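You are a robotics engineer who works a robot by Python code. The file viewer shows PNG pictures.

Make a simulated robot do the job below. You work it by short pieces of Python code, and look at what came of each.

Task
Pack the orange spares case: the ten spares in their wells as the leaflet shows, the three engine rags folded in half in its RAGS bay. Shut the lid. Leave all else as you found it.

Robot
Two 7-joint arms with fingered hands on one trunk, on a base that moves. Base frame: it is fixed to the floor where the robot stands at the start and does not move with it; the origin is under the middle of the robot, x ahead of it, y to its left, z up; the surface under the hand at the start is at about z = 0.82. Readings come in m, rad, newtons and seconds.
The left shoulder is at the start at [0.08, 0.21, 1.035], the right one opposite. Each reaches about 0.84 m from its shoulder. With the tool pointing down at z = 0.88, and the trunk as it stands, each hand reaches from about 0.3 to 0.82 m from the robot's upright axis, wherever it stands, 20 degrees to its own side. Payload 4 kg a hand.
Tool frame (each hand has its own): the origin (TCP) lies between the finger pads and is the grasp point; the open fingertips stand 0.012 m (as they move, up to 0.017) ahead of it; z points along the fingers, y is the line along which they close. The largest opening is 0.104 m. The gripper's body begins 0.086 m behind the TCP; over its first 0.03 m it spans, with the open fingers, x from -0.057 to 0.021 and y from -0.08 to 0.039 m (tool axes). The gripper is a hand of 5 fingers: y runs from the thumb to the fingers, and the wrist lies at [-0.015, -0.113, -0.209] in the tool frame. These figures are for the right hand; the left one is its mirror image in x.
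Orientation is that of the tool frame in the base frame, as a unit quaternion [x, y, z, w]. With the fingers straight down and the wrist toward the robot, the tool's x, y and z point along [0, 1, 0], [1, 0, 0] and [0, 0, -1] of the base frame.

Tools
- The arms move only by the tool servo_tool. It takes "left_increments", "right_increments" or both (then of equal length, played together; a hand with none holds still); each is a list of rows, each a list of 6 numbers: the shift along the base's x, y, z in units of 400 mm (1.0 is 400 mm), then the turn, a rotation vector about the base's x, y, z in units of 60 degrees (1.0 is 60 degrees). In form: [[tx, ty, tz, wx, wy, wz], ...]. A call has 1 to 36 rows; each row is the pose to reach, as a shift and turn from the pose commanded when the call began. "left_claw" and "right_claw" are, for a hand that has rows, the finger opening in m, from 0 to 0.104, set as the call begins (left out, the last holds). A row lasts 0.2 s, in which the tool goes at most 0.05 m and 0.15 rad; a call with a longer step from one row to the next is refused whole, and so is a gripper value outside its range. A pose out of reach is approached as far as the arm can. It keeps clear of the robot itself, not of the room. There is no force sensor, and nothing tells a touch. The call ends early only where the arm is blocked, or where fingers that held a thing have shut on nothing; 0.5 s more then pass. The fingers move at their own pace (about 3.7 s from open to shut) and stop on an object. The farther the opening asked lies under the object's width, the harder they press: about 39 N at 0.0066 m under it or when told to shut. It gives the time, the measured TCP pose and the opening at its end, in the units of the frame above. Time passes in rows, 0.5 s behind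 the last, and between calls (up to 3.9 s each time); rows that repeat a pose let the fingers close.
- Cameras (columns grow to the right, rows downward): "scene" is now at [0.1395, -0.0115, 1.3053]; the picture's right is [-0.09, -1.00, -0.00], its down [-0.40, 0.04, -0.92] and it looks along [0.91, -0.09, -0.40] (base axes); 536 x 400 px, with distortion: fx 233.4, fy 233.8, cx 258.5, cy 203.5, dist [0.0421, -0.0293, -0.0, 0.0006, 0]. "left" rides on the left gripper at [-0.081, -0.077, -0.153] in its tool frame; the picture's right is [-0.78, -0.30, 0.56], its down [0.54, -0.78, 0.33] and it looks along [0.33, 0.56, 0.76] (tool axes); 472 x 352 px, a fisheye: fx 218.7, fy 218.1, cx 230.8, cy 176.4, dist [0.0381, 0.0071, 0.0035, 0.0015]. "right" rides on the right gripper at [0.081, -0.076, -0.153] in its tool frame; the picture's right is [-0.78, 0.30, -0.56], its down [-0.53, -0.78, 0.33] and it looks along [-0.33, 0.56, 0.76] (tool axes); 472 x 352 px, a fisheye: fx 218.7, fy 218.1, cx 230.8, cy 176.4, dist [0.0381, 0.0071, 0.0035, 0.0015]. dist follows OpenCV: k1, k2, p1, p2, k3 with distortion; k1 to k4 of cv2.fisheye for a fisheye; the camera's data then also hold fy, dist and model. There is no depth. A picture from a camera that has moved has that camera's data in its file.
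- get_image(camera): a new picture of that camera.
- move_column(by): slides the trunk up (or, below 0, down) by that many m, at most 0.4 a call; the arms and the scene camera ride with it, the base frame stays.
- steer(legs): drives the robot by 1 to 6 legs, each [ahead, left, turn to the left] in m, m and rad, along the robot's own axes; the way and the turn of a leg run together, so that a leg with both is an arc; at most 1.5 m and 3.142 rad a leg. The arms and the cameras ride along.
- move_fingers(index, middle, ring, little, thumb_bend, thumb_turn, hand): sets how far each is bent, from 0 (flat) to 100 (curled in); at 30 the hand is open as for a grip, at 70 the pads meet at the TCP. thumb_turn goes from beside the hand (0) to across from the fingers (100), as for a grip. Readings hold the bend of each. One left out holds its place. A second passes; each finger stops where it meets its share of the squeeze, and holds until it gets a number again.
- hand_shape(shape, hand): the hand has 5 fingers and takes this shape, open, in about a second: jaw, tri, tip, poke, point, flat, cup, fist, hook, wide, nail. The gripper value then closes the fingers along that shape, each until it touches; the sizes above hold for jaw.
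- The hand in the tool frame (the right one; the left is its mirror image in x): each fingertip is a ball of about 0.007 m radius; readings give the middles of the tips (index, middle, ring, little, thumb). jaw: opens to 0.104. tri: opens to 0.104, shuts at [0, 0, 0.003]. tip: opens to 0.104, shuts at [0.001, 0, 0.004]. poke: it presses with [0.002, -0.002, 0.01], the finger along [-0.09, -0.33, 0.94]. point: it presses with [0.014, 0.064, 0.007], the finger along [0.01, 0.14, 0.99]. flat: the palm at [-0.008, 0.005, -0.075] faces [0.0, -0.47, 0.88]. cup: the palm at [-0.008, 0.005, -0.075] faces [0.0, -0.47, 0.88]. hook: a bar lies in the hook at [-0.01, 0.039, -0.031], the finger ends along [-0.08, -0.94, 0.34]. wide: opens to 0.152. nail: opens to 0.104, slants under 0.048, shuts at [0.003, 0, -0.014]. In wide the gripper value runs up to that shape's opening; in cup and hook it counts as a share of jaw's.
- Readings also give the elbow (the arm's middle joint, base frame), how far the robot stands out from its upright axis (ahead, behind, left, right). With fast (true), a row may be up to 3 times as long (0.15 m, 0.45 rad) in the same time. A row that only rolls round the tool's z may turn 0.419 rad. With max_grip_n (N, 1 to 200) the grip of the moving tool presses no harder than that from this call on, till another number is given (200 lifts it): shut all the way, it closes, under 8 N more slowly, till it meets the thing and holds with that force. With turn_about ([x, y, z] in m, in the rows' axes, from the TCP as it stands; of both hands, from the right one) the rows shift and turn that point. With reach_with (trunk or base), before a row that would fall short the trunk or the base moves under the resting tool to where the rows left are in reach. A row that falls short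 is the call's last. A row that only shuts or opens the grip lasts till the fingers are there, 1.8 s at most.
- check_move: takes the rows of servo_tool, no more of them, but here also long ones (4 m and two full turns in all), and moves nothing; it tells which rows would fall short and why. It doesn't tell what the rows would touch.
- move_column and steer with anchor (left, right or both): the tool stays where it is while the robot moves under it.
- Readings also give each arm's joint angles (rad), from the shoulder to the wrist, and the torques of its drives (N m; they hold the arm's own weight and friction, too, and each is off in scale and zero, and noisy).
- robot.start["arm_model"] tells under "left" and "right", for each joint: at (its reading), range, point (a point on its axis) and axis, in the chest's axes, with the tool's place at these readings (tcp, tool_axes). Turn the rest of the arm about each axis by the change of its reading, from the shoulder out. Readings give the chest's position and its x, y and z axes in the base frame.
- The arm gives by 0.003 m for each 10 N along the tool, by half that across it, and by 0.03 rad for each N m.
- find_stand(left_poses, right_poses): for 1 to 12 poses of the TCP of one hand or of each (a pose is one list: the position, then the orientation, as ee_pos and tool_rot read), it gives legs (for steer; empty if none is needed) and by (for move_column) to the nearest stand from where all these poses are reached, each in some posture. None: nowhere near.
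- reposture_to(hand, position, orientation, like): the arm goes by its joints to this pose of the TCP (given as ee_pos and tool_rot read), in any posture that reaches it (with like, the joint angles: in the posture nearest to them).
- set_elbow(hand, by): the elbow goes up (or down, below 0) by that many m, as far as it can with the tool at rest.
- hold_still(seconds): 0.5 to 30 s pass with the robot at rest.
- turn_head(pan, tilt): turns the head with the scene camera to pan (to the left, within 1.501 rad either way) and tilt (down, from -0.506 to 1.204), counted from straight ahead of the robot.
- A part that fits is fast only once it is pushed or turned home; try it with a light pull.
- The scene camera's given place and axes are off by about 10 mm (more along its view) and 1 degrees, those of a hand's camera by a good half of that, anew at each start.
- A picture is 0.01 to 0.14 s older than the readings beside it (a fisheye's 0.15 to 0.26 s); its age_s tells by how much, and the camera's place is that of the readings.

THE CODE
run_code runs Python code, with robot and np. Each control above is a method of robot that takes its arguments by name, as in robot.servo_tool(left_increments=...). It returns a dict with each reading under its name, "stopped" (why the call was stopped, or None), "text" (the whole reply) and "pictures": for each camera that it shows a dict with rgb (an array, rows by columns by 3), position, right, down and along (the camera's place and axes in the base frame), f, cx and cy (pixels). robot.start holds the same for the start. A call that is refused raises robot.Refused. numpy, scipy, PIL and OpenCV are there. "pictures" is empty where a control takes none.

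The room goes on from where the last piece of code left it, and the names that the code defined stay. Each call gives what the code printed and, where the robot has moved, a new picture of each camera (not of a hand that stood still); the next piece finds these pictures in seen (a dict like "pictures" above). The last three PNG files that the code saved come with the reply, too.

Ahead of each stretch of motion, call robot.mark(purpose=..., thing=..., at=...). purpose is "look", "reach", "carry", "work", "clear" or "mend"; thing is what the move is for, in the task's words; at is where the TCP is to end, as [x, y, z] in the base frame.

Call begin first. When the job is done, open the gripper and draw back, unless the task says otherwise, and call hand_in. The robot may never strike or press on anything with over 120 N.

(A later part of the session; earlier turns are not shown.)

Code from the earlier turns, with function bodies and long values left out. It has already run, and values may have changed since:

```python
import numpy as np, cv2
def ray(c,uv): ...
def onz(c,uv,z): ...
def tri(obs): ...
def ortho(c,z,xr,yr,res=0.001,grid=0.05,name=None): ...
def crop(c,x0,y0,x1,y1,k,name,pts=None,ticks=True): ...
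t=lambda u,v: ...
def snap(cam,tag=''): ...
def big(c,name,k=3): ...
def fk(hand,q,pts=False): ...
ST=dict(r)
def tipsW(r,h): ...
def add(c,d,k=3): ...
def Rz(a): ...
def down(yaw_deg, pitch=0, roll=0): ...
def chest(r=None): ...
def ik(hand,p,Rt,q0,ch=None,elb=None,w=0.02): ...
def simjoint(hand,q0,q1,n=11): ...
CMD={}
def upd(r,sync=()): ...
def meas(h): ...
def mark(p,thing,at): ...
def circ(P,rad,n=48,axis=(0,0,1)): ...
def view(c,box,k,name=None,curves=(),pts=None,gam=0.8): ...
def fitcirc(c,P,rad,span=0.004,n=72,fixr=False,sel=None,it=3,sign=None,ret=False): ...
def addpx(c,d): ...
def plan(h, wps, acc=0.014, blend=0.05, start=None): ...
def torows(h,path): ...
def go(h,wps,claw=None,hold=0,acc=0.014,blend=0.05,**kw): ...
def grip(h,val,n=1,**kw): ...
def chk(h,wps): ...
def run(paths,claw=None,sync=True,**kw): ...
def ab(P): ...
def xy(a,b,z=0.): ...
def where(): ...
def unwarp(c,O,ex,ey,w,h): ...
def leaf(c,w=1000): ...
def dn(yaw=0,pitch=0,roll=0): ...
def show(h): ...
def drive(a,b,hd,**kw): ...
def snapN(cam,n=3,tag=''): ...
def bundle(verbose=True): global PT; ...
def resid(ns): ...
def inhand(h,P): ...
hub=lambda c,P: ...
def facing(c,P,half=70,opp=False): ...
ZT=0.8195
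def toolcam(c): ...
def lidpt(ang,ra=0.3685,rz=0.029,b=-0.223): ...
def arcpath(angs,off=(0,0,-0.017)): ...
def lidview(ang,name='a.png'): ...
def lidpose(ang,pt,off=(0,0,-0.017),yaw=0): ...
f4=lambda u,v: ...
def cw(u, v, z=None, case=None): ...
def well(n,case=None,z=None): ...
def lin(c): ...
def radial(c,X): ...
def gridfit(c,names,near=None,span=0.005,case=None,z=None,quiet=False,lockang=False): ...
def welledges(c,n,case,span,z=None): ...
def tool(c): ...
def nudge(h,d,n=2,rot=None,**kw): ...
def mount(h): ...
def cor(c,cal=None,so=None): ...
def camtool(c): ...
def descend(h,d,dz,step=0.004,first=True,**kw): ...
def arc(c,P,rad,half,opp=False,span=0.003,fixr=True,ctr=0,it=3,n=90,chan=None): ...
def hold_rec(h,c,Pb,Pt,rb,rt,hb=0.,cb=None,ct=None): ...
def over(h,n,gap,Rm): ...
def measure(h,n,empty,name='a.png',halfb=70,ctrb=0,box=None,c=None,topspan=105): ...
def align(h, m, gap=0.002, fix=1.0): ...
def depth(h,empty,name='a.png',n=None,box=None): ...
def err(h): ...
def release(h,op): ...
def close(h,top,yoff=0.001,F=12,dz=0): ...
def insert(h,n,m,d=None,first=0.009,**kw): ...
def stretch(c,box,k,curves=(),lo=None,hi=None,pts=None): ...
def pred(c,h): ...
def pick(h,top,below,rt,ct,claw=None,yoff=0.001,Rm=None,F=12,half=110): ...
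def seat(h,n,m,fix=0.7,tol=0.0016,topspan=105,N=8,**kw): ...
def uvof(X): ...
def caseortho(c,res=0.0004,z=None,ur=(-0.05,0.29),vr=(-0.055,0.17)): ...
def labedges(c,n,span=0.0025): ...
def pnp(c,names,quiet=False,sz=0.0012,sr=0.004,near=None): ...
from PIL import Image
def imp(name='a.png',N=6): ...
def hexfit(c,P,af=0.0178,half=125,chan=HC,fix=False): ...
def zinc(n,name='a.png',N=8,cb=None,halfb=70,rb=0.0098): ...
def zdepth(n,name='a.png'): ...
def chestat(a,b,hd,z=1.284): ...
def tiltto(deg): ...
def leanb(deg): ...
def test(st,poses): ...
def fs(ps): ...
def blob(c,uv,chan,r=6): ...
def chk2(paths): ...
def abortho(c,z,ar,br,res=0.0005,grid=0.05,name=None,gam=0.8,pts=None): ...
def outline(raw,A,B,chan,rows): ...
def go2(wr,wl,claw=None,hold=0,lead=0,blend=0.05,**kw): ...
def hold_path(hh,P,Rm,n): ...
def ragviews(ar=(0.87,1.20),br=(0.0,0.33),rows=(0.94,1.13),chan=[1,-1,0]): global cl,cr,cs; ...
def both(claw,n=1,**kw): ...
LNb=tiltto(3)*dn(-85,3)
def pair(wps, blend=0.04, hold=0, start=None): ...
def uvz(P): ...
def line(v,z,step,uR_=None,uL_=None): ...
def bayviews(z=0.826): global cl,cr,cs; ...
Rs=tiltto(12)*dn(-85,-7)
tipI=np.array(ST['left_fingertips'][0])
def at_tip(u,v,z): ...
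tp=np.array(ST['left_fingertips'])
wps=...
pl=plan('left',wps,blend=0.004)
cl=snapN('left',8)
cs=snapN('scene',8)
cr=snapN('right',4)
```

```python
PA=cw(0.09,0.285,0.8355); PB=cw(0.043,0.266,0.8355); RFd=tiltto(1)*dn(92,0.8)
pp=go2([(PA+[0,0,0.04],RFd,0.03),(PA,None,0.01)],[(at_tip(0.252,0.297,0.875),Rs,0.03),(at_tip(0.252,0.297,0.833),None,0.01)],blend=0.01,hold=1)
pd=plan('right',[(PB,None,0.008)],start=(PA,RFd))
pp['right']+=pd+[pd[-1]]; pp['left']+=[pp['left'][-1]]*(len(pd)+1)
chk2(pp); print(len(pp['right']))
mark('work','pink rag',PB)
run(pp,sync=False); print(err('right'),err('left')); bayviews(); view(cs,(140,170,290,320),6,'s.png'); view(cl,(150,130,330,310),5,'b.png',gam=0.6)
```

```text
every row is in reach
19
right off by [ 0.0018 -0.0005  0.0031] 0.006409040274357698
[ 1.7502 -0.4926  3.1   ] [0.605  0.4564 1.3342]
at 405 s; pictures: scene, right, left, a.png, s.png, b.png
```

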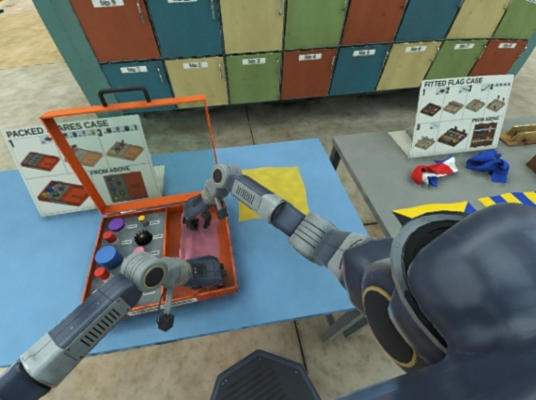

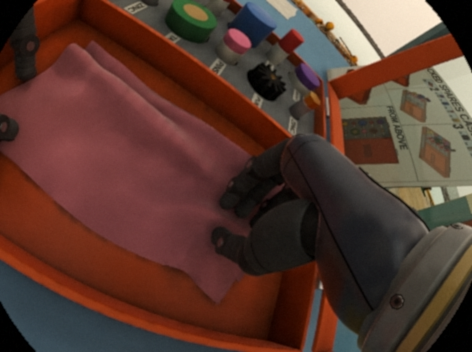

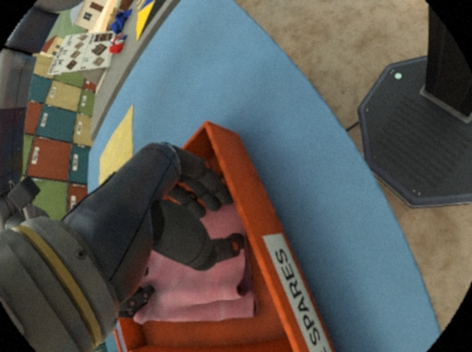

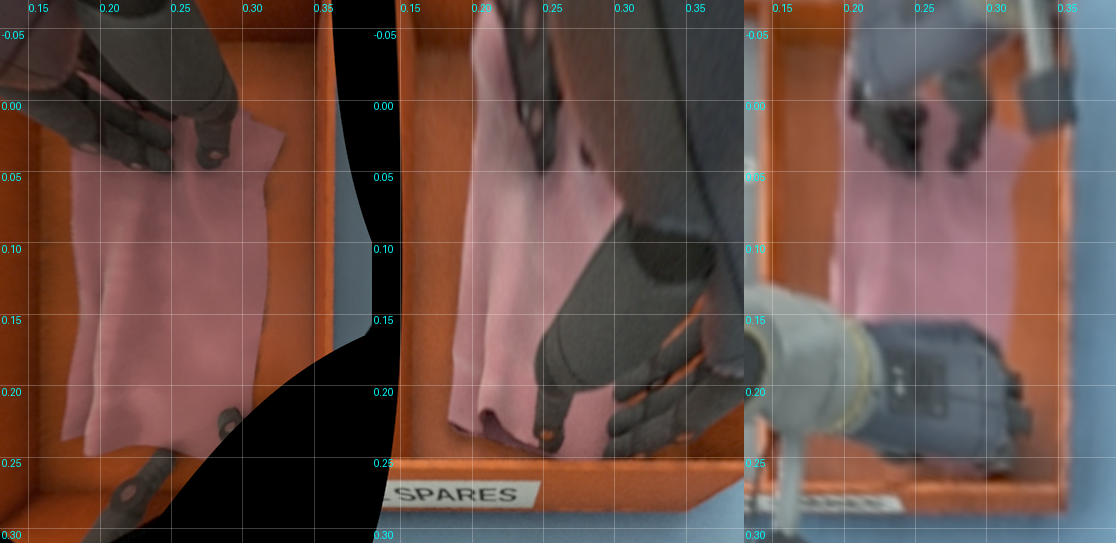

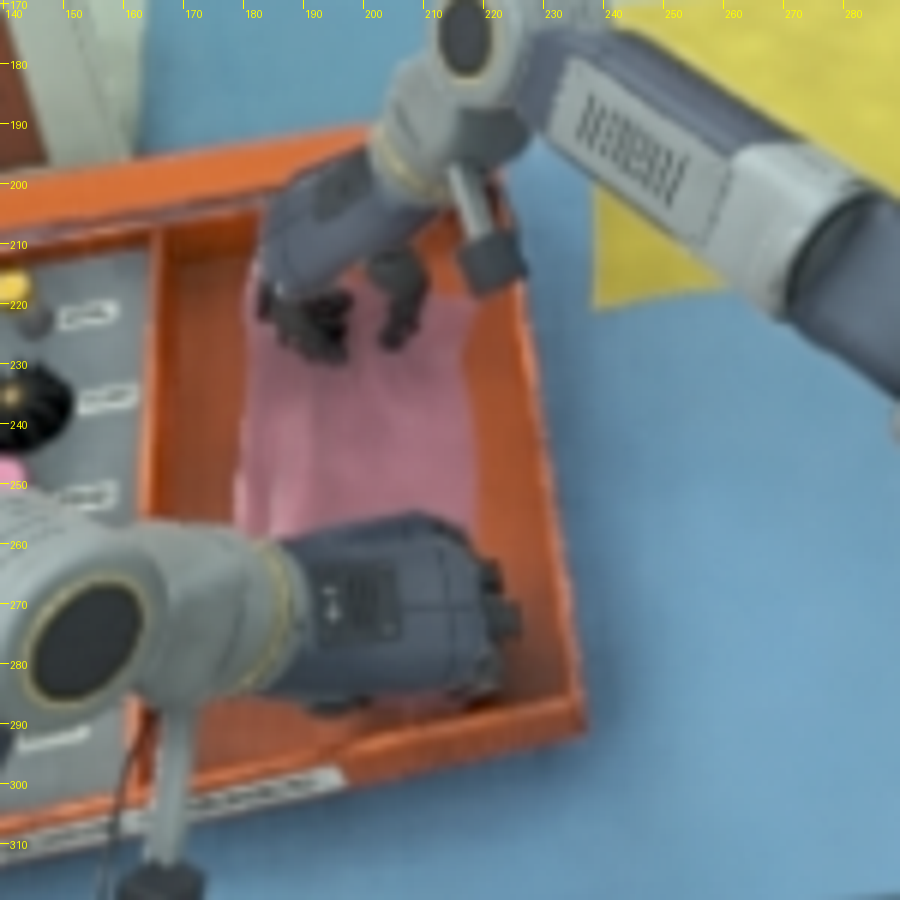

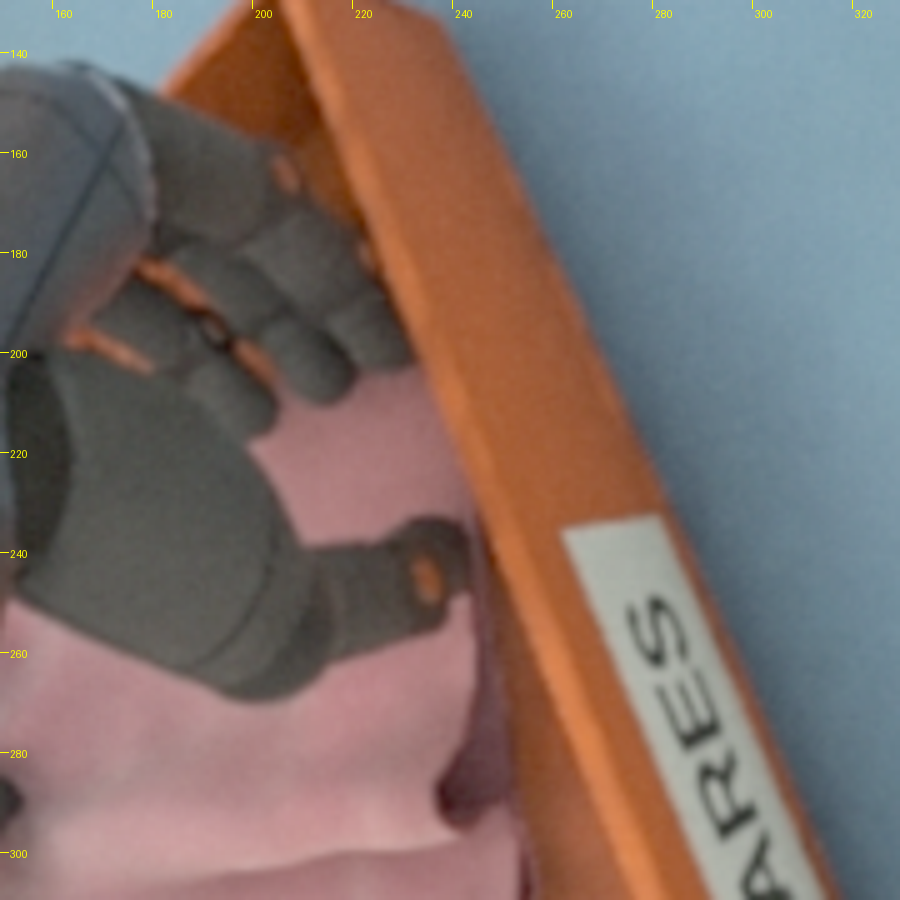

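```python
RFy=tiltto(3)*dn(85,0.8); LNy=tiltto(2)*dn(-92,0.8)
YR=xy(0.633,0.171,0.829); YL=xy(0.849,0.154,0.829)
for st in ((1.31,0.07,12),(1.30,0.08,10),(1.31,0.09,15)):
    print(st); test(st,[('right','yel',YR,RFy),('left','yel',YL,LNy),('right','yel hi',YR+[0,0,0.13],RFy),('left','yel hi',YL+[0,0,0.13],LNy)])
pR,pL=CMD['right'][0],CMD['left'][0]
pp=go2([(pR+[0,0,0.10],None,0.02),(xy(0.87,0.02,0.96),None,0.04),(xy(0.86,0.17,0.95),dn(88,1),0.04)],[(pL+[-0.01,0,0.10],None,0.02),(xy(1.07,0.0,0.96),LNb,0.04),(xy(1.07,0.12,0.95),dn(-86,1),0.04)],hold=1)
chk2(pp); print(len(pp['right']))
```

```text
(1.31, 0.07, 12)
  right yel e 0.003 [ 0.27  1.12 -0.11  0.05  0.83 -1.18 -1.83] elb [[0.93 0.27 1.14]] wr [[0.65 0.29 1.04]] sh [[1.19 0.26 1.28]]
  left yel e 0.000 [-0.81  0.74  0.46  0.77  0.35 -1.31 -1.46] elb [[ 1.13 -0.04  1.05]] wr [[0.84 0.04 1.04]] sh [[ 1.28 -0.15  1.28]]
  right yel hi e 0.000 [ 0.36  1.09 -0.35  0.56  0.96 -1.5  -1.47] elb [[0.94 0.3  1.13]] wr [[0.64 0.29 1.17]] sh [[1.19 0.26 1.28]]
  left yel hi e 0.000 [-0.8   0.82  0.36  1.08  0.36 -1.63 -1.24] elb [[ 1.11 -0.03  1.07]] wr [[0.84 0.04 1.17]] sh [[ 1.28 -0.15  1.28]]
(1.3, 0.08, 10)
  right yel e 0.002 [ 0.21  1.12 -0.11  0.05  0.83 -1.17 -1.82] elb [[0.93 0.28 1.14]] wr [[0.64 0.29 1.04]] sh [[1.19 0.27 1.28]]
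  left yel e 0.000 [-0.79  0.65  0.45  0.9   0.38 -1.35 -1.44] elb [[ 1.13 -0.04  1.04]] wr [[0.84 0.04 1.04]] sh [[ 1.26 -0.14  1.28]]
  right yel hi e 0.000 [ 0.31  1.08 -0.37  0.6   0.97 -1.49 -1.44] elb [[0.94 0.31 1.13]] wr [[0.64 0.29 1.17]] sh [[1.19 0.27 1.28]]
  left yel hi e 0.000 [-0.78  0.75  0.36  1.19  0.38 -1.67 -1.22] elb [[ 1.11 -0.03  1.05]] wr [[0.84 0.04 1.17]] sh [[ 1.26 -0.14  1.28]]
(1.31, 0.09, 15)
  right yel e 0.000 [ 0.3   1.08 -0.15  0.12  0.86 -1.2  -1.79] elb [[0.93 0.29 1.13]] wr [[0.64 0.29 1.04]] sh [[1.18 0.27 1.28]]
  left yel e 0.000 [-0.81  0.75  0.47  0.75  0.34 -1.33 -1.5 ] elb [[ 1.13 -0.03  1.05]] wr [[0.84 0.04 1.04]] sh [[ 1.29 -0.13  1.28]]
  right yel hi e 0.000 [ 0.41  1.05 -0.38  0.65  0.98 -1.51 -1.42] elb [[0.93 0.32 1.12]] wr [[0.64 0.29 1.17]] sh [[1.18 0.27 1.28]]
  left yel hi e 0.000 [-0.81  0.83  0.36  1.05  0.37 -1.65 -1.28] elb [[ 1.12 -0.02  1.07]] wr [[0.84 0.04 1.17]] sh [[ 1.29 -0.13  1.28]]
every row is in reach
15
at 405 s; pictures: scene
```

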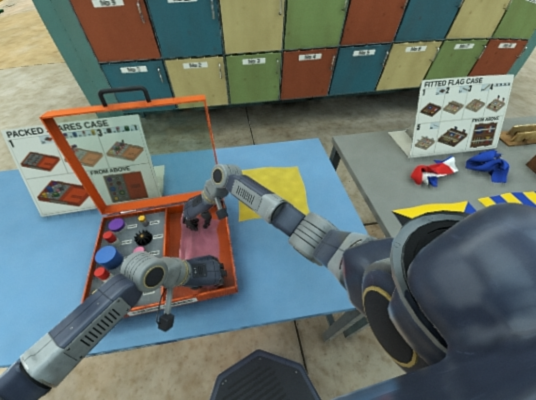

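```python
mark('clear','pink rag',xy(0.86,0.17,0.95))
pp=go2([(pR+[0,0,0.10],None,0.02),(xy(0.87,0.02,0.96),None,0.04),(xy(0.82,0.16,0.95),RFy,0.04)],[(pL+[-0.01,0,0.10],None,0.02),(xy(1.07,0.0,0.96),LNb,0.04),(xy(1.035,0.14,0.95),LNy,0.04)],hold=1)
chk2(pp)
run(pp,{'right':0.06,'left':0.06}); show('right'); show('left')
bayviews(); Image.fromarray(cs['rgb']).resize((1072,800),Image.LANCZOS).save('s.png')
test((1.285,0.05,20),[('right','yel',YR,RFy),('left','yel',YL,LNy)])
```

```text
every row is in reach
right err mm [ 1.  -0.8 -1.1]
left err mm [ 0.3 -0.7  0. ]
right ab [0.8209 0.1591 0.9489] ypr [85.   1.  -3.1] open 0.0598 q [0.84, 0.855, -0.644, 1.08, 1.126, -1.597, -1.332] elb [1.118 0.31  1.075] chest 1.2837 t 409.0
left ab [1.0352 0.1393 0.95  ] ypr [-92.1   1.    1.9] open 0.0602 q [-0.286, 1.098, -1.279, 1.101, 1.433, -1.058, -0.766] elb [ 1.185 -0.233  1.142] chest 1.2837 t 409.0
  right yel e 0.000 [ 0.6   0.84 -0.38  0.57  0.96 -1.36 -1.68] elb [[0.94 0.28 1.07]] wr [[0.64 0.29 1.04]] sh [[1.14 0.22 1.28]]
  left yel e 0.000 [-0.96  0.8   0.46  0.67  0.33 -1.25 -1.45] elb [[ 1.12 -0.05  1.06]] wr [[0.84 0.04 1.04]] sh [[ 1.28 -0.17  1.28]]
at 409 s; pictures: scene, right, left, a.png, s.png
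```

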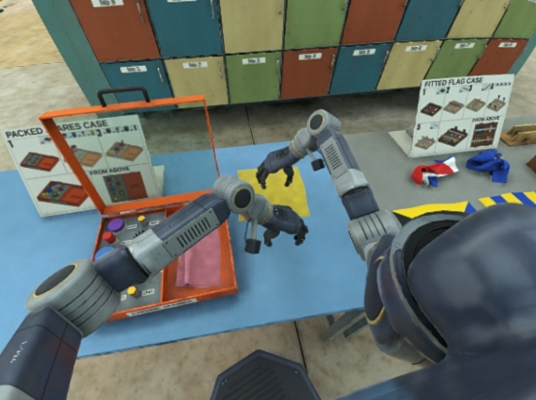

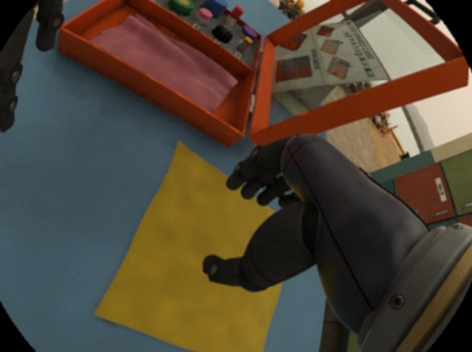

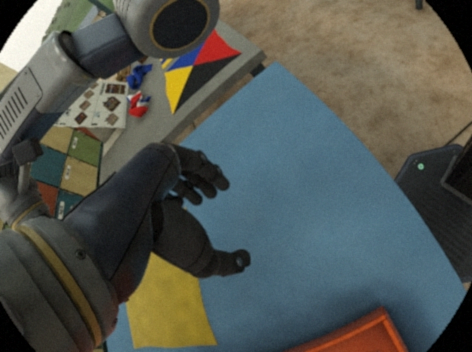

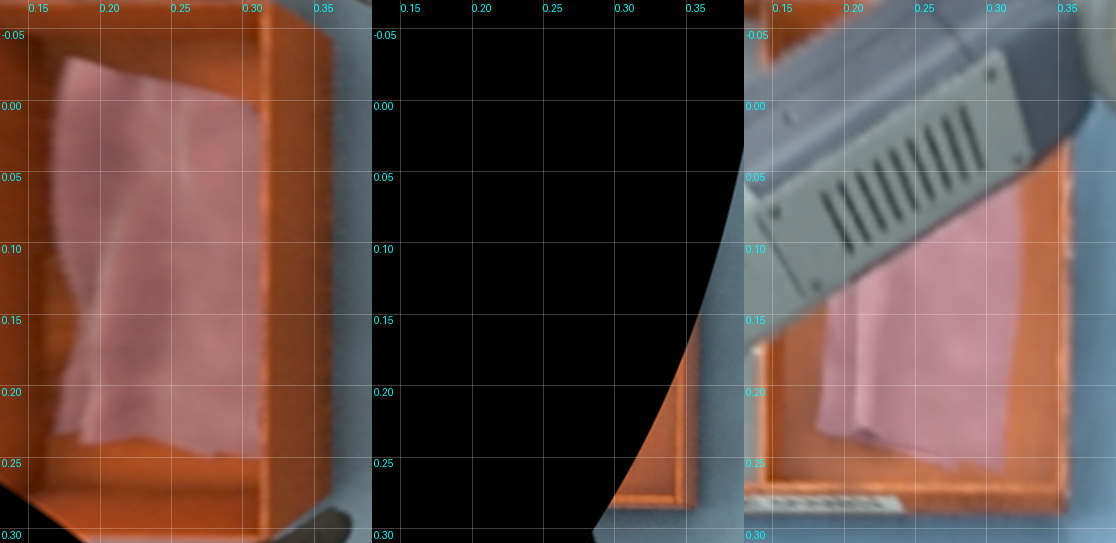

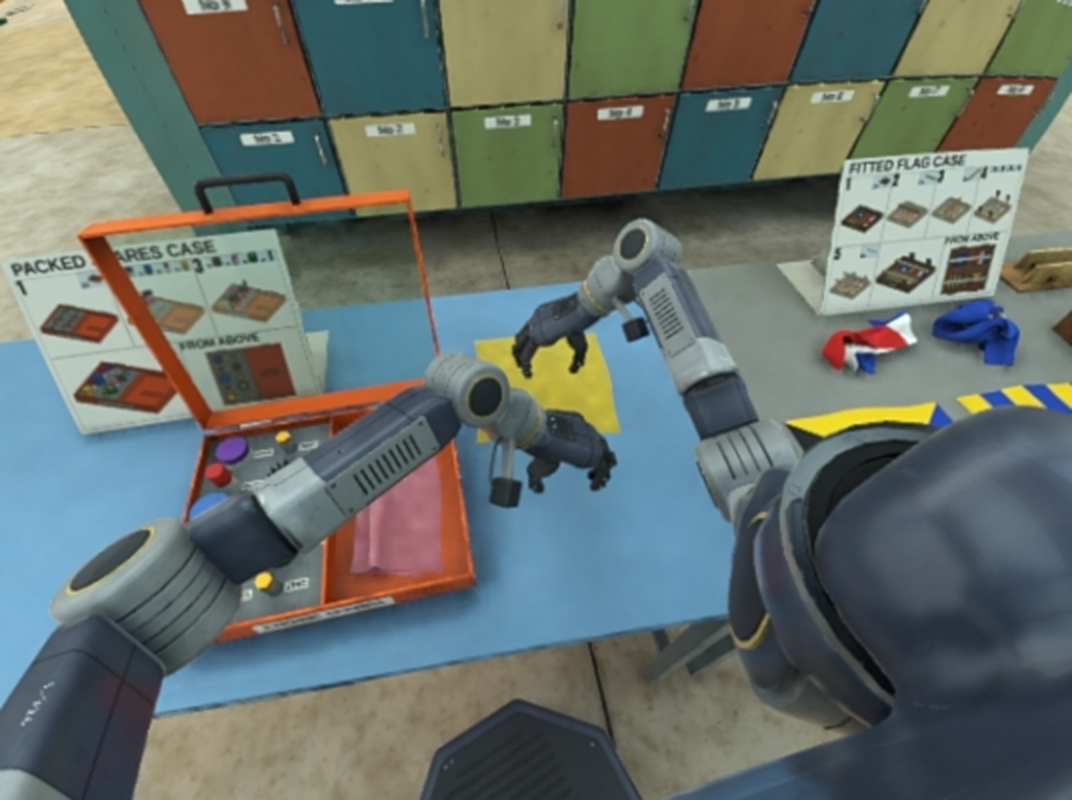

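```python
view(cs,(200,290,400,400),5,'s.png',gam=0.7)
for uv in ((324,340),(329,316),(333,324),(350,335)): print(uv,ab(onz(cor(cs),uv,0.02)).round(3))
for uv in ((259,350),(303,364),(218,372),(316,396)): print('base',uv,[ab(onz(cor(cs),uv,z)).round(2) for z in (0.15,0.3)])
print(ST['stands out'])
```

```text
(324, 340) [[1.175 0.408 0.02 ]]
(329, 316) [[1.063 0.477 0.02 ]]
(333, 324) [[1.106 0.485 0.02 ]]
(350, 335) [[1.173 0.559 0.02 ]]
base (259, 350) [array([[1.18, 0.04, 0.15]]), array([[1.2 , 0.04, 0.3 ]])]
base (303, 364) [array([[1.27, 0.24, 0.15]]), array([[1.28, 0.22, 0.3 ]])]
base (218, 372) [array([[ 1.24, -0.16,  0.15]]), array([[ 1.25, -0.14,  0.3 ]])]
base (316, 396) [array([[1.39, 0.27, 0.15]]), array([[1.39, 0.24, 0.3 ]])]
[0.61, 0.27, 0.29, 0.5]
at 409 s; pictures: s.png
```

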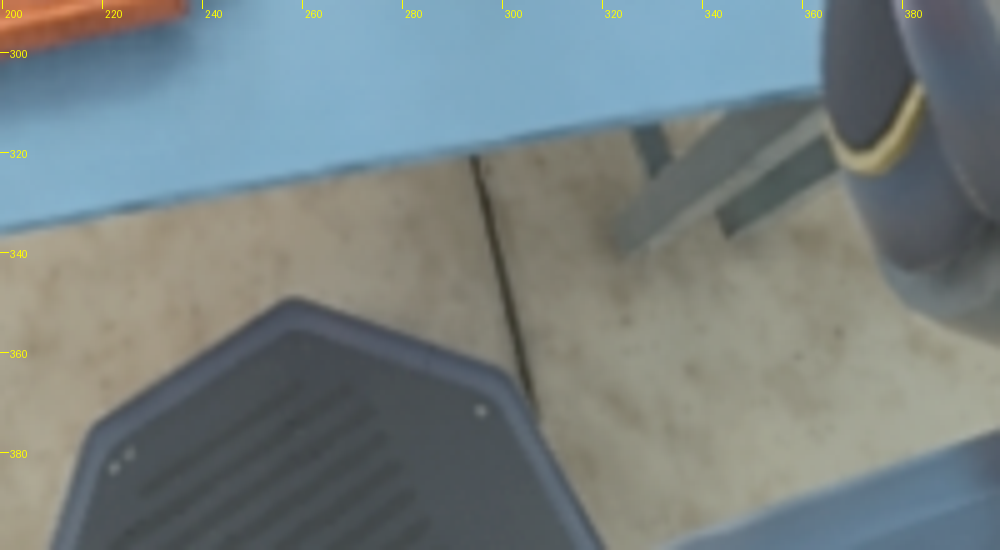

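```python
mark('reach','yellow rag',YR)
drive(1.28,0.045,20); STAND=4; show('right'); show('left')
YCH=[1,0.3,-1.6]
ragviews((0.57,0.91),(0.0,0.33),(0.63,0.74,0.85),YCH)
im,raw,A,B=abortho(cs,ZT+0.001,(0.57,0.91),(0.0,0.33),0.0005,name='s.png',gam=0.8); outline(raw,A,B,YCH,(0.63,0.74,0.85))
```

```text
stand a,b [1.2805 0.0425] heading 199.68640892239566
head pan, tilt: [-0.497, 0.899]
right ab [0.6491 0.1782 0.9489] ypr [84.6  1.1 -3.2] open 0.0598 q [0.84, 0.855, -0.644, 1.08, 1.126, -1.597, -1.332] elb [0.948 0.328 1.075] chest 1.2837 t 411.2
left ab [0.8633 0.158  0.9501] ypr [-92.5   1.    1.9] open 0.0602 q [-0.288, 1.1, -1.278, 1.1, 1.435, -1.059, -0.768] elb [ 1.012 -0.215  1.142] chest 1.2837 t 411.2
a 0.63 b 0.042 0.3012 mid 0.1716 w 0.2592
a 0.74 b 0.0324 0.2988 mid 0.1656 w 0.2664
a 0.85 b 0.0222 0.2436 mid 0.1329 w 0.2214
mid col 0.165 0.5976 0.9096
a 0.63 b 0.0456 0.2262 mid 0.1359 w 0.1806
a 0.74 b 0.0354 0.2958 mid 0.1656 w 0.2604
a 0.85 b 0.0252 0.2862 mid 0.1557 w 0.261
mid col 0.165 0.6006 0.8664
a 0.63 b 0.168 0.3005 mid 0.2342 w 0.1325
a 0.74 b 0.0355 0.2995 mid 0.1675 w 0.264
a 0.85 b 0.025 0.2835 mid 0.1543 w 0.2585
mid col 0.165 0.607 0.8675
at 411 s; pictures: scene, right, left, a.png, b.png, s.png
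```

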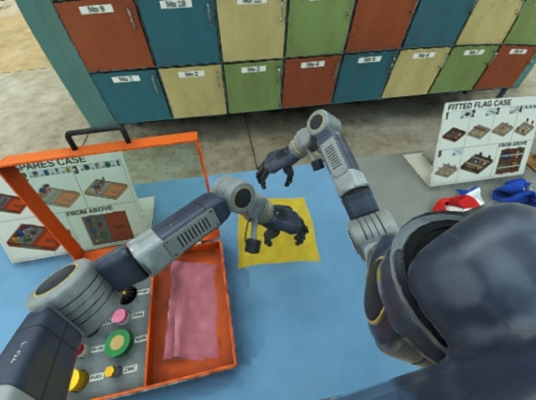

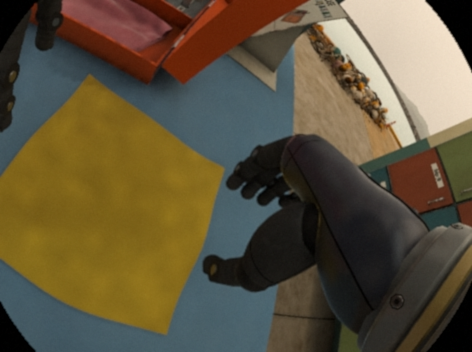

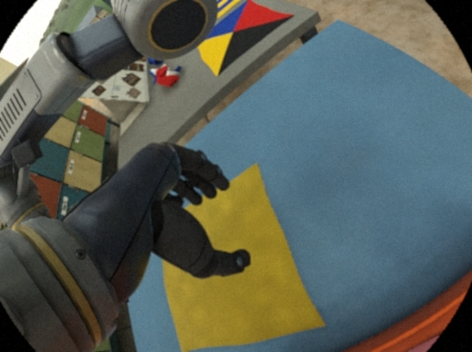

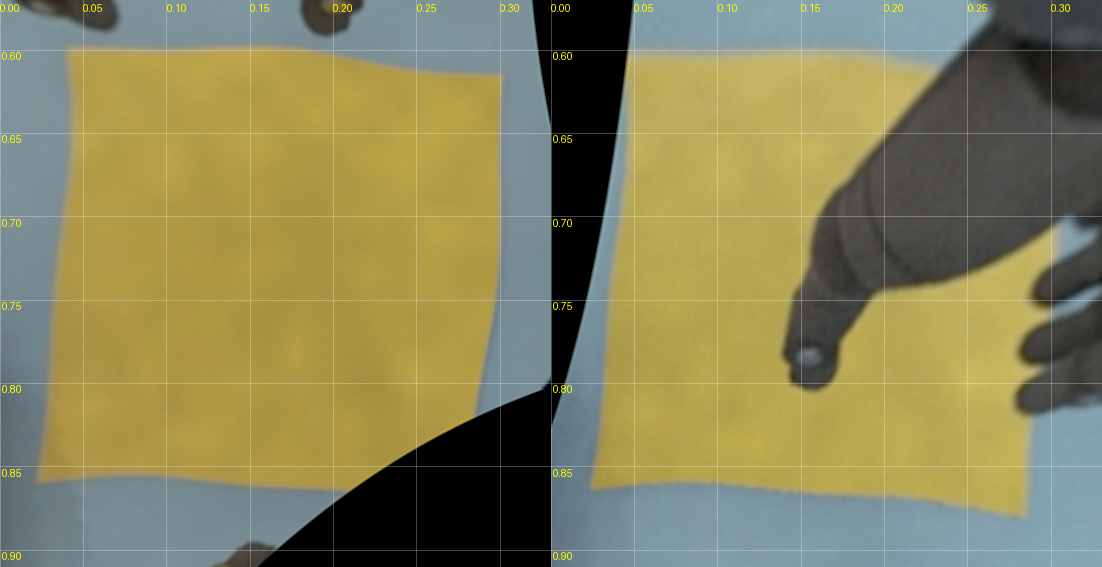

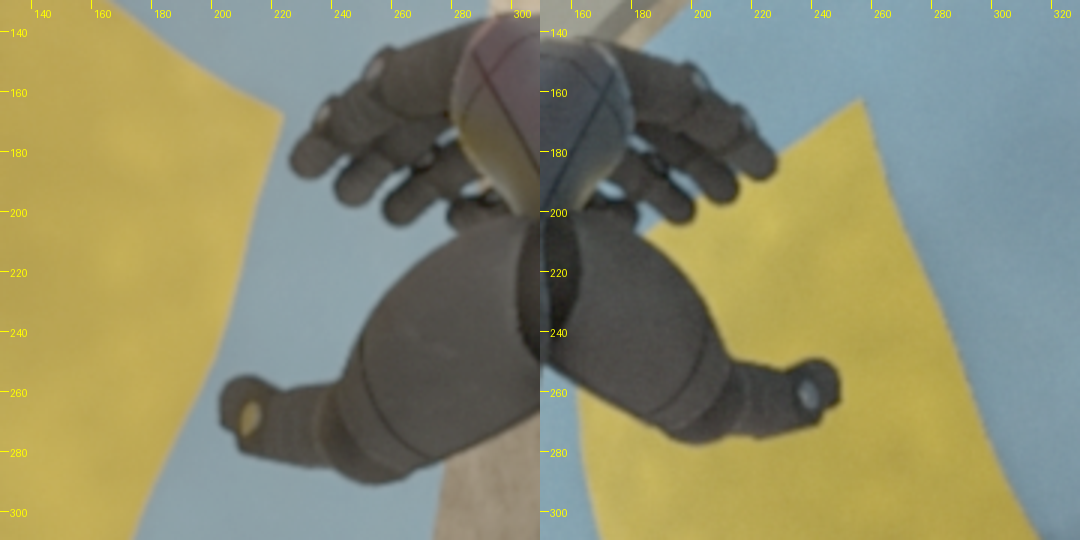

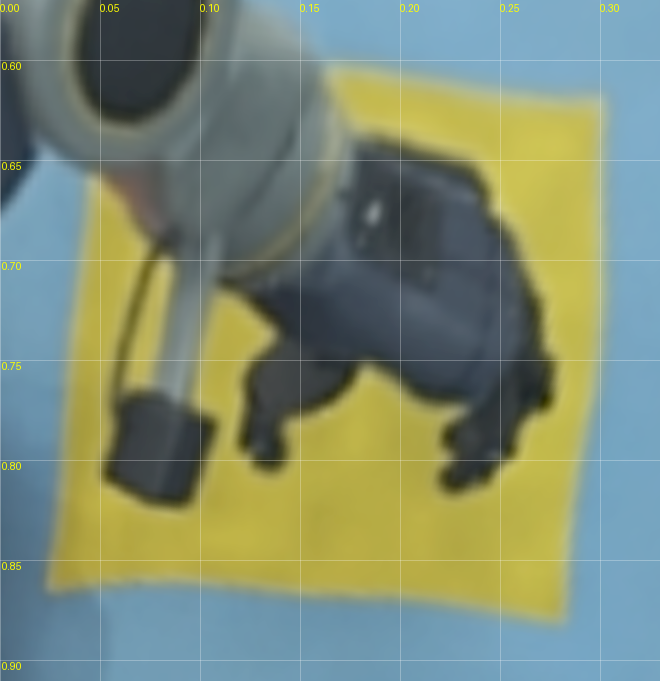

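```python
RFy=tiltto(2)*dn(85.5,0.5); LNy=tiltto(1)*dn(-93.5,0.5)
YR=xy(0.631,0.1715,0.8285); YL=xy(0.846,0.1555,0.8285)
pp=go2([(YR+[0,0,0.05],RFy,0.03),(YR+[0,0,0.012],None,0.015),(YR,None,0.005)],[(YL+[0,0,0.05],LNy,0.03),(YL+[0,0,0.012],None,0.015),(YL,None,0.005)],hold=0)
chk2(pp); mark('reach','yellow rag',YR)
run(pp,sync=False); print(err('right'),err('left'))
print(ab(tipsW(ST,'right')[[0,1,4]]).round(4)); print(ab(tipsW(ST,'left')[[0,1,4]]).round(4))
mark('work','yellow rag',YR)
both({'right':0.0,'left':0.0},3,max_grip_n=25); ragviews((0.57,0.91),(0.0,0.33),(0.63,0.74,0.845),YCH)
```

```text
every row is in reach
right off by [ 0.0002 -0.0004  0.0042] 0.0015616573222244075
left off by [0.0005 0.0008 0.0039] 0.006678645252440642
[ 0.1542 -0.4446  4.2   ] [0.4707 0.7796 3.9   ]
[[0.6337 0.1334 0.8281]
 [0.6173 0.135  0.8288]
 [0.633  0.2089 0.8295]]
[[0.855  0.192  0.8289]
 [0.8379 0.1942 0.8293]
 [0.8435 0.1176 0.8289]]
right off by [ 0.0011 -0.001   0.0031] 0.00444127531175234
left off by [-0.0006  0.0012  0.0035] 0.008647177278763771
[ 1.0542 -1.0446  3.1   ] [-0.6293  1.1796  3.5   ]
right ab [0.6319 0.1703 0.8316] ypr [85.7  0.9 -2. ] open 0.0035 q [0.693, 0.852, -0.62, 0.632, 1.131, -1.356, -1.632] elb [0.934 0.298 1.074] chest 1.2839 t 417.5
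left ab [0.8455 0.1568 0.832 ] ypr [-93.3   0.7   1.4] open 0.0045 q [-0.456, 0.967, -1.213, 0.679, 1.529, -0.923, -1.152] elb [ 1.031 -0.173  1.108] chest 1.2839 t 417.5
[[0.0052, 0.0069, 0.002], [-0.0121, -0.0041, 0.0011], [0.0031, -0.0072, 0.0003]]
[[-0.007, 0.0121, 0.0028], [0.0091, -0.0059, 0.0007], [-0.0026, 0.0041, -0.0028]]
a 0.63 b 0.0624 0.2688 mid 0.1656 w 0.2064
a 0.74 b 0.0492 0.3156 mid 0.1824 w 0.2664
a 0.845 b 0.0402 0.1704 mid 0.1053 w 0.1302
mid col 0.165 0.57 0.8508
a 0.63 b 0.0612 0.1434 mid 0.1023 w 0.0822
a 0.74 b 0.0492 0.1956 mid 0.1224 w 0.1464
a 0.845 b 0.042 0.2676 mid 0.1548 w 0.2256
mid col 0.165 0.6126 0.8652
at 417 s; pictures: scene, right, left, a.png, b.png
```

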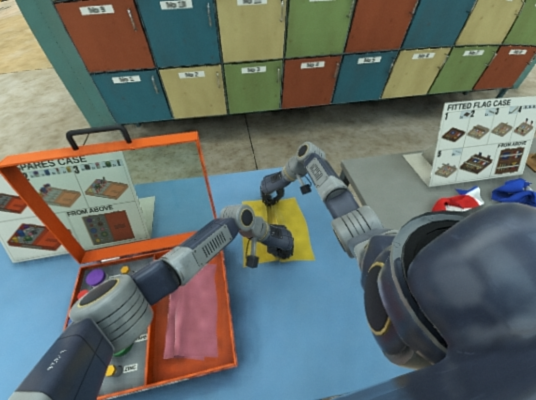

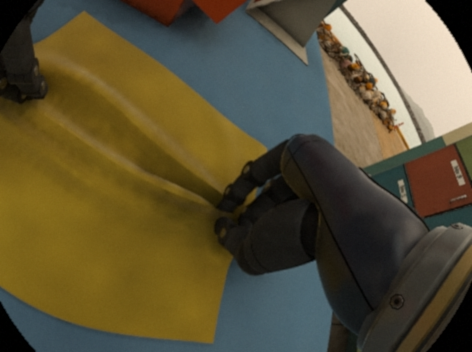

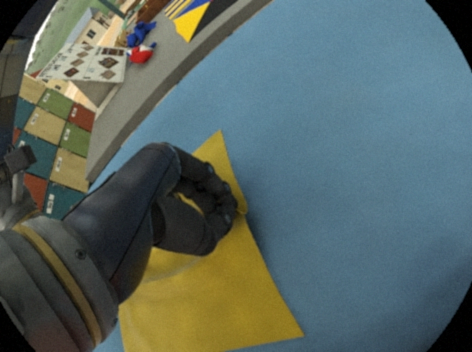

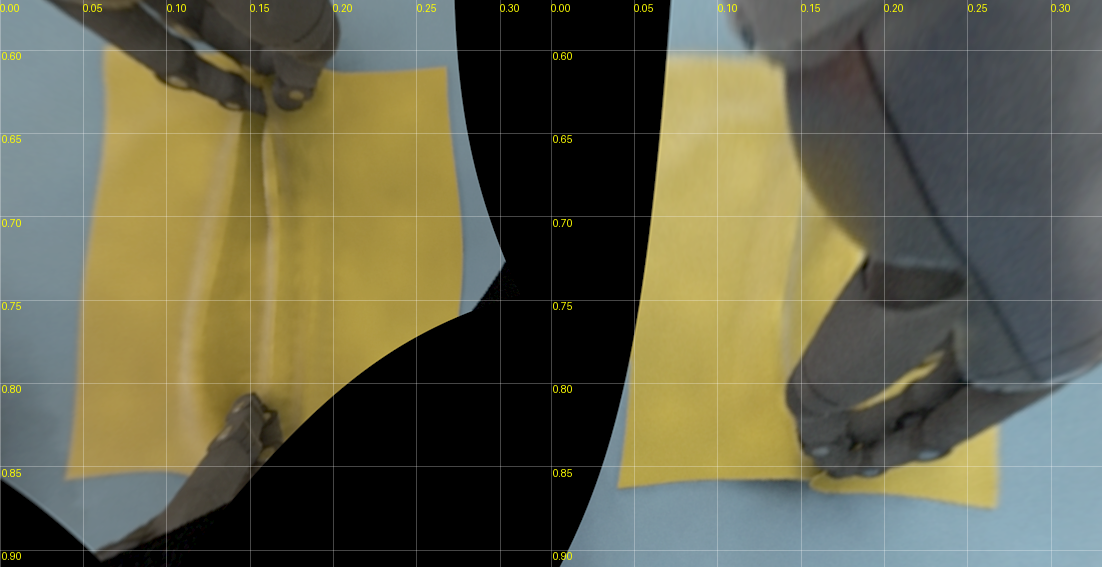

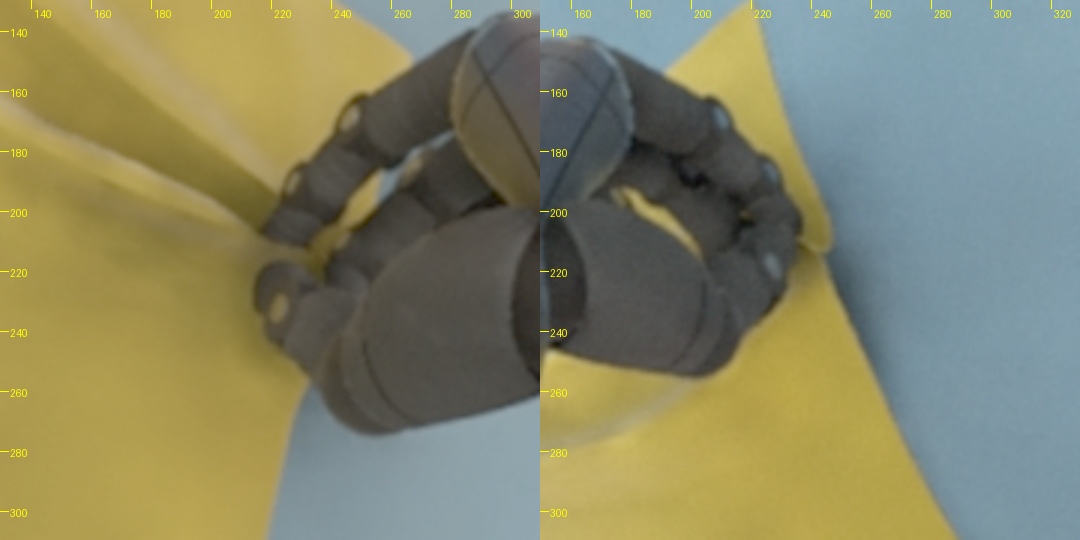

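```python
pR,pL=CMD['right'][0],CMD['left'][0]
dz=[0.005,0.01,0.016,0.023,0.03,0.035,0.035]
mark('carry','yellow rag',cw(0.022,0.228,0.85))
try: run({'right':[(pR+[0,0,z],RFy) for z in dz],'left':[(pL+[0,0,z],LNy) for z in dz]},sync=False)
except RuntimeError: print('was stopped')
show('right'); show('left')
for hh in ('right','left'): print(np.array(ST[hh+'_fingertips'])[[0,1,4]].tolist())
ragviews((0.57,0.91),(0.0,0.33),(0.63,0.74,0.845),YCH)
```

```text
STOPPED: stopped in row 7 (left hand): the held thing left the tool; the commanded pose is now the measured one
time_s: 419.2
left_ee_pos: [0.8193, 0.2616, 0.8636]
left_tool_rot: [-0.034, 0.999, 0.002, -0.011]
left_opening: 0.0
left_shape: jaw
left_bend: [69.0, 71.0, 71.0, 71.0, 70.0, 100.0]
left_fingertips: [[-0.0055, 0.0071, 0.0047], [0.0114, 0.0017, 0.0034], [0.0283, 0.0039, 0.0008], [0.0431, 0.0059, -0.0126], [-0.0014, -0.0041, 0.0029]]
left_joint angles: [-0.401, 0.997, -1.227, 0.796, 1.482, -0.977, -1.047]
left_joint torques: [-1.01, 14.46, 4.21, 2.21, 0.88, 0.42, -0.26]
left_elbow: [1.041, -0.053, 1.115]
right_ee_pos: [0.6044, 0.2508, 0.8634]
right_tool_rot: [1.0, 0.025, -0.016, 0.007]
right_open
right off by [ 0.0005  0.0002 -0.0001] 0.003046285565634237
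left off by [ 0.0001 -0.0006  0.0001] 0.005453034772914325
was stopped
right ab [0.6315 0.1716 0.8634] ypr [85.5  0.8 -1.9] open 0.0016 q [0.724, 0.853, -0.62, 0.75, 1.11, -1.428, -1.546] elb [0.936 0.305 1.074] chest 1.2838 t 419.2
left ab [0.846  0.1549 0.8636] ypr [-93.4   0.3   1.3] open 0.0 q [-0.401, 0.997, -1.227, 0.796, 1.482, -0.977, -1.047] elb [ 1.026 -0.185  1.115] chest 1.2838 t 419.2
[[0.0048, 0.0078, 0.0033], [-0.0123, -0.0026, 0.0017], [0.0023, -0.0059, -0.0003]]
[[-0.0055, 0.0071, 0.0047], [0.0114, 0.0017, 0.0034], [-0.0014, -0.0041, 0.0029]]
a 0.63 b 0.063 0.2592 mid 0.1611 w 0.1962
a 0.74 b 0.0492 0.33 mid 0.1896 w 0.2808
a 0.845 b 0.0402 0.183 mid 0.1116 w 0.1428
mid col 0.165 0.57 0.8562
a 0.63 b 0.0648 0.2046 mid 0.1347 w 0.1398
a 0.74 b 0.051 0.183 mid 0.117 w 0.132
a 0.845 b 0.0426 0.2718 mid 0.1572 w 0.2292
mid col 0.165 0.57 0.8586
at 419 s; pictures: scene, right, left, a.png, b.png
```

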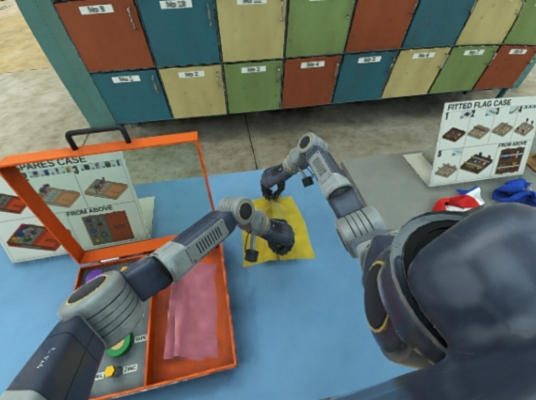

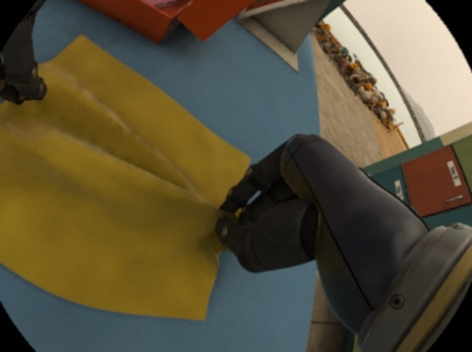

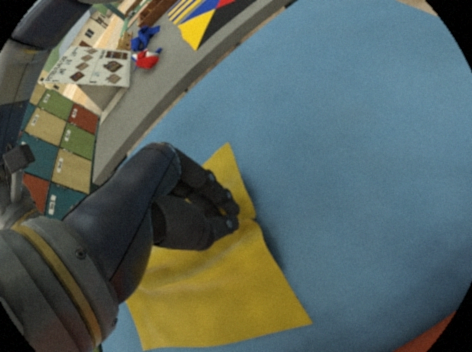

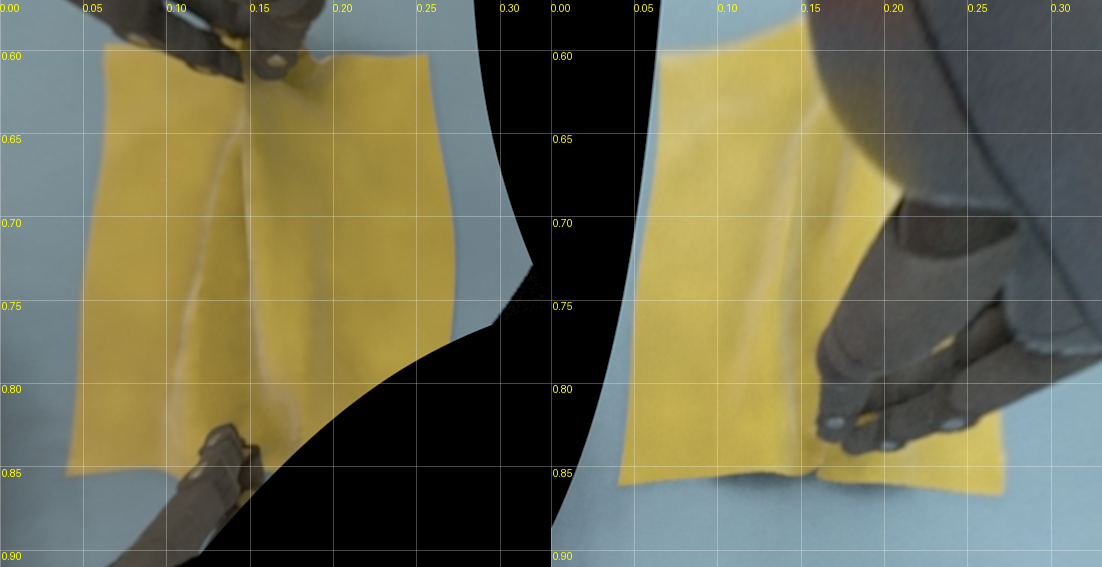

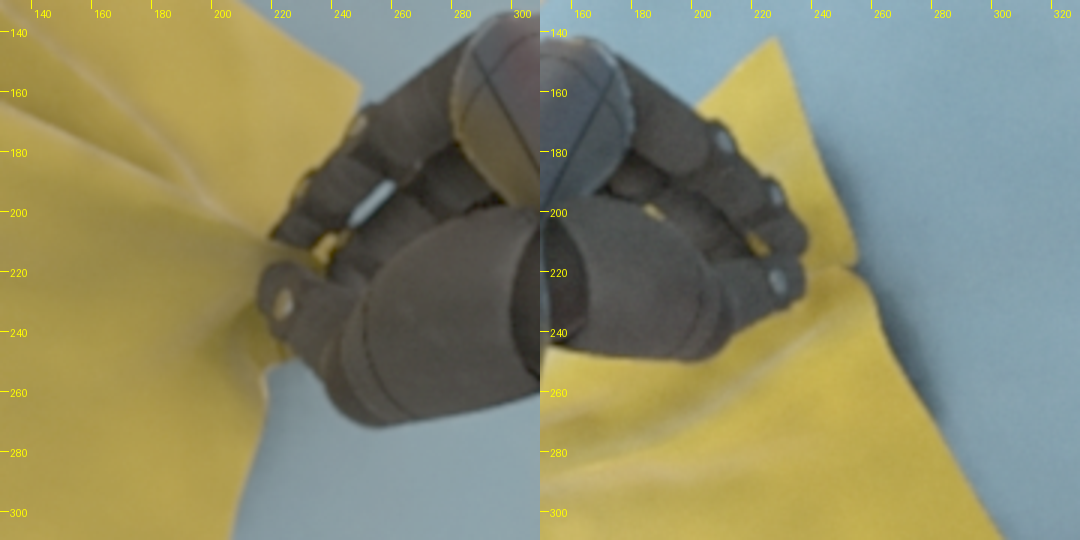

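```python
LNy=tiltto(1)*dn(-93.5,1.3); YL=xy(0.837,0.154,0.8285)
mark('mend','yellow rag',YL)
pl=hold_path('left',YL+[0,0,0.024],LNy,8)+[(YL+[0,0,z],LNy) for z in (0.018,0.012,0.007,0.003,0.001,0)]
try: run({'left':pl,'right':[CMD['right']]*len(pl)},{'left':0.058,'right':0.0},sync=False)
except RuntimeError: print('was stopped')
print(err('left')); show('right'); print(ab(tipsW(ST,'left')[[0,1,4]]).round(4))
try: run({'left':[CMD['left']]*3},{'left':0.0},sync=False,max_grip_n=25)
except RuntimeError: print('was stopped')
show('left'); print(np.array(ST['left_fingertips'])[[0,1,4]].tolist())
ragviews((0.57,0.91),(0.0,0.33),(0.63,0.74,0.845),YCH)
```

```text
left off by [-0.0003  0.0011  0.0043] 0.003755655162150821
[-0.2944  1.1162  4.3   ]
right ab [0.632  0.1715 0.8638] ypr [85.7  0.8 -2. ] open 0.0016 q [0.723, 0.855, -0.618, 0.747, 1.112, -1.426, -1.548] elb [0.936 0.305 1.075] chest 1.284 t 422.3
[[0.8448 0.191  0.83  ]
 [0.8279 0.1919 0.8293]
 [0.8344 0.1172 0.8287]]
left off by [0.0002 0.0018 0.0038] 0.005028147550116345
left ab [0.8374 0.1558 0.8323] ypr [-93.6   1.5   1. ] open 0.0042 q [-0.476, 0.97, -1.157, 0.623, 1.541, -0.946, -1.211] elb [ 1.031 -0.167  1.108] chest 1.2839 t 425.5
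[[-0.0048, 0.0071, 0.0022], [0.0101, -0.0009, 0.0042], [-0.005, -0.0063, -0.0006]]
a 0.63 b 0.0648 0.2562 mid 0.1605 w 0.1914
a 0.74 b 0.0666 0.33 mid 0.1983 w 0.2634
a 0.845 b 0.0768 0.1836 mid 0.1302 w 0.1068
mid col 0.165 0.57 0.8622
a 0.63 b 0.0612 0.1428 mid 0.102 w 0.0816
a 0.74 b 0.069 0.1998 mid 0.1344 w 0.1308
a 0.845 b 0.0774 0.2502 mid 0.1638 w 0.1728
mid col 0.165 0.6054 0.8538
at 426 s; pictures: scene, left, a.png, b.png
```

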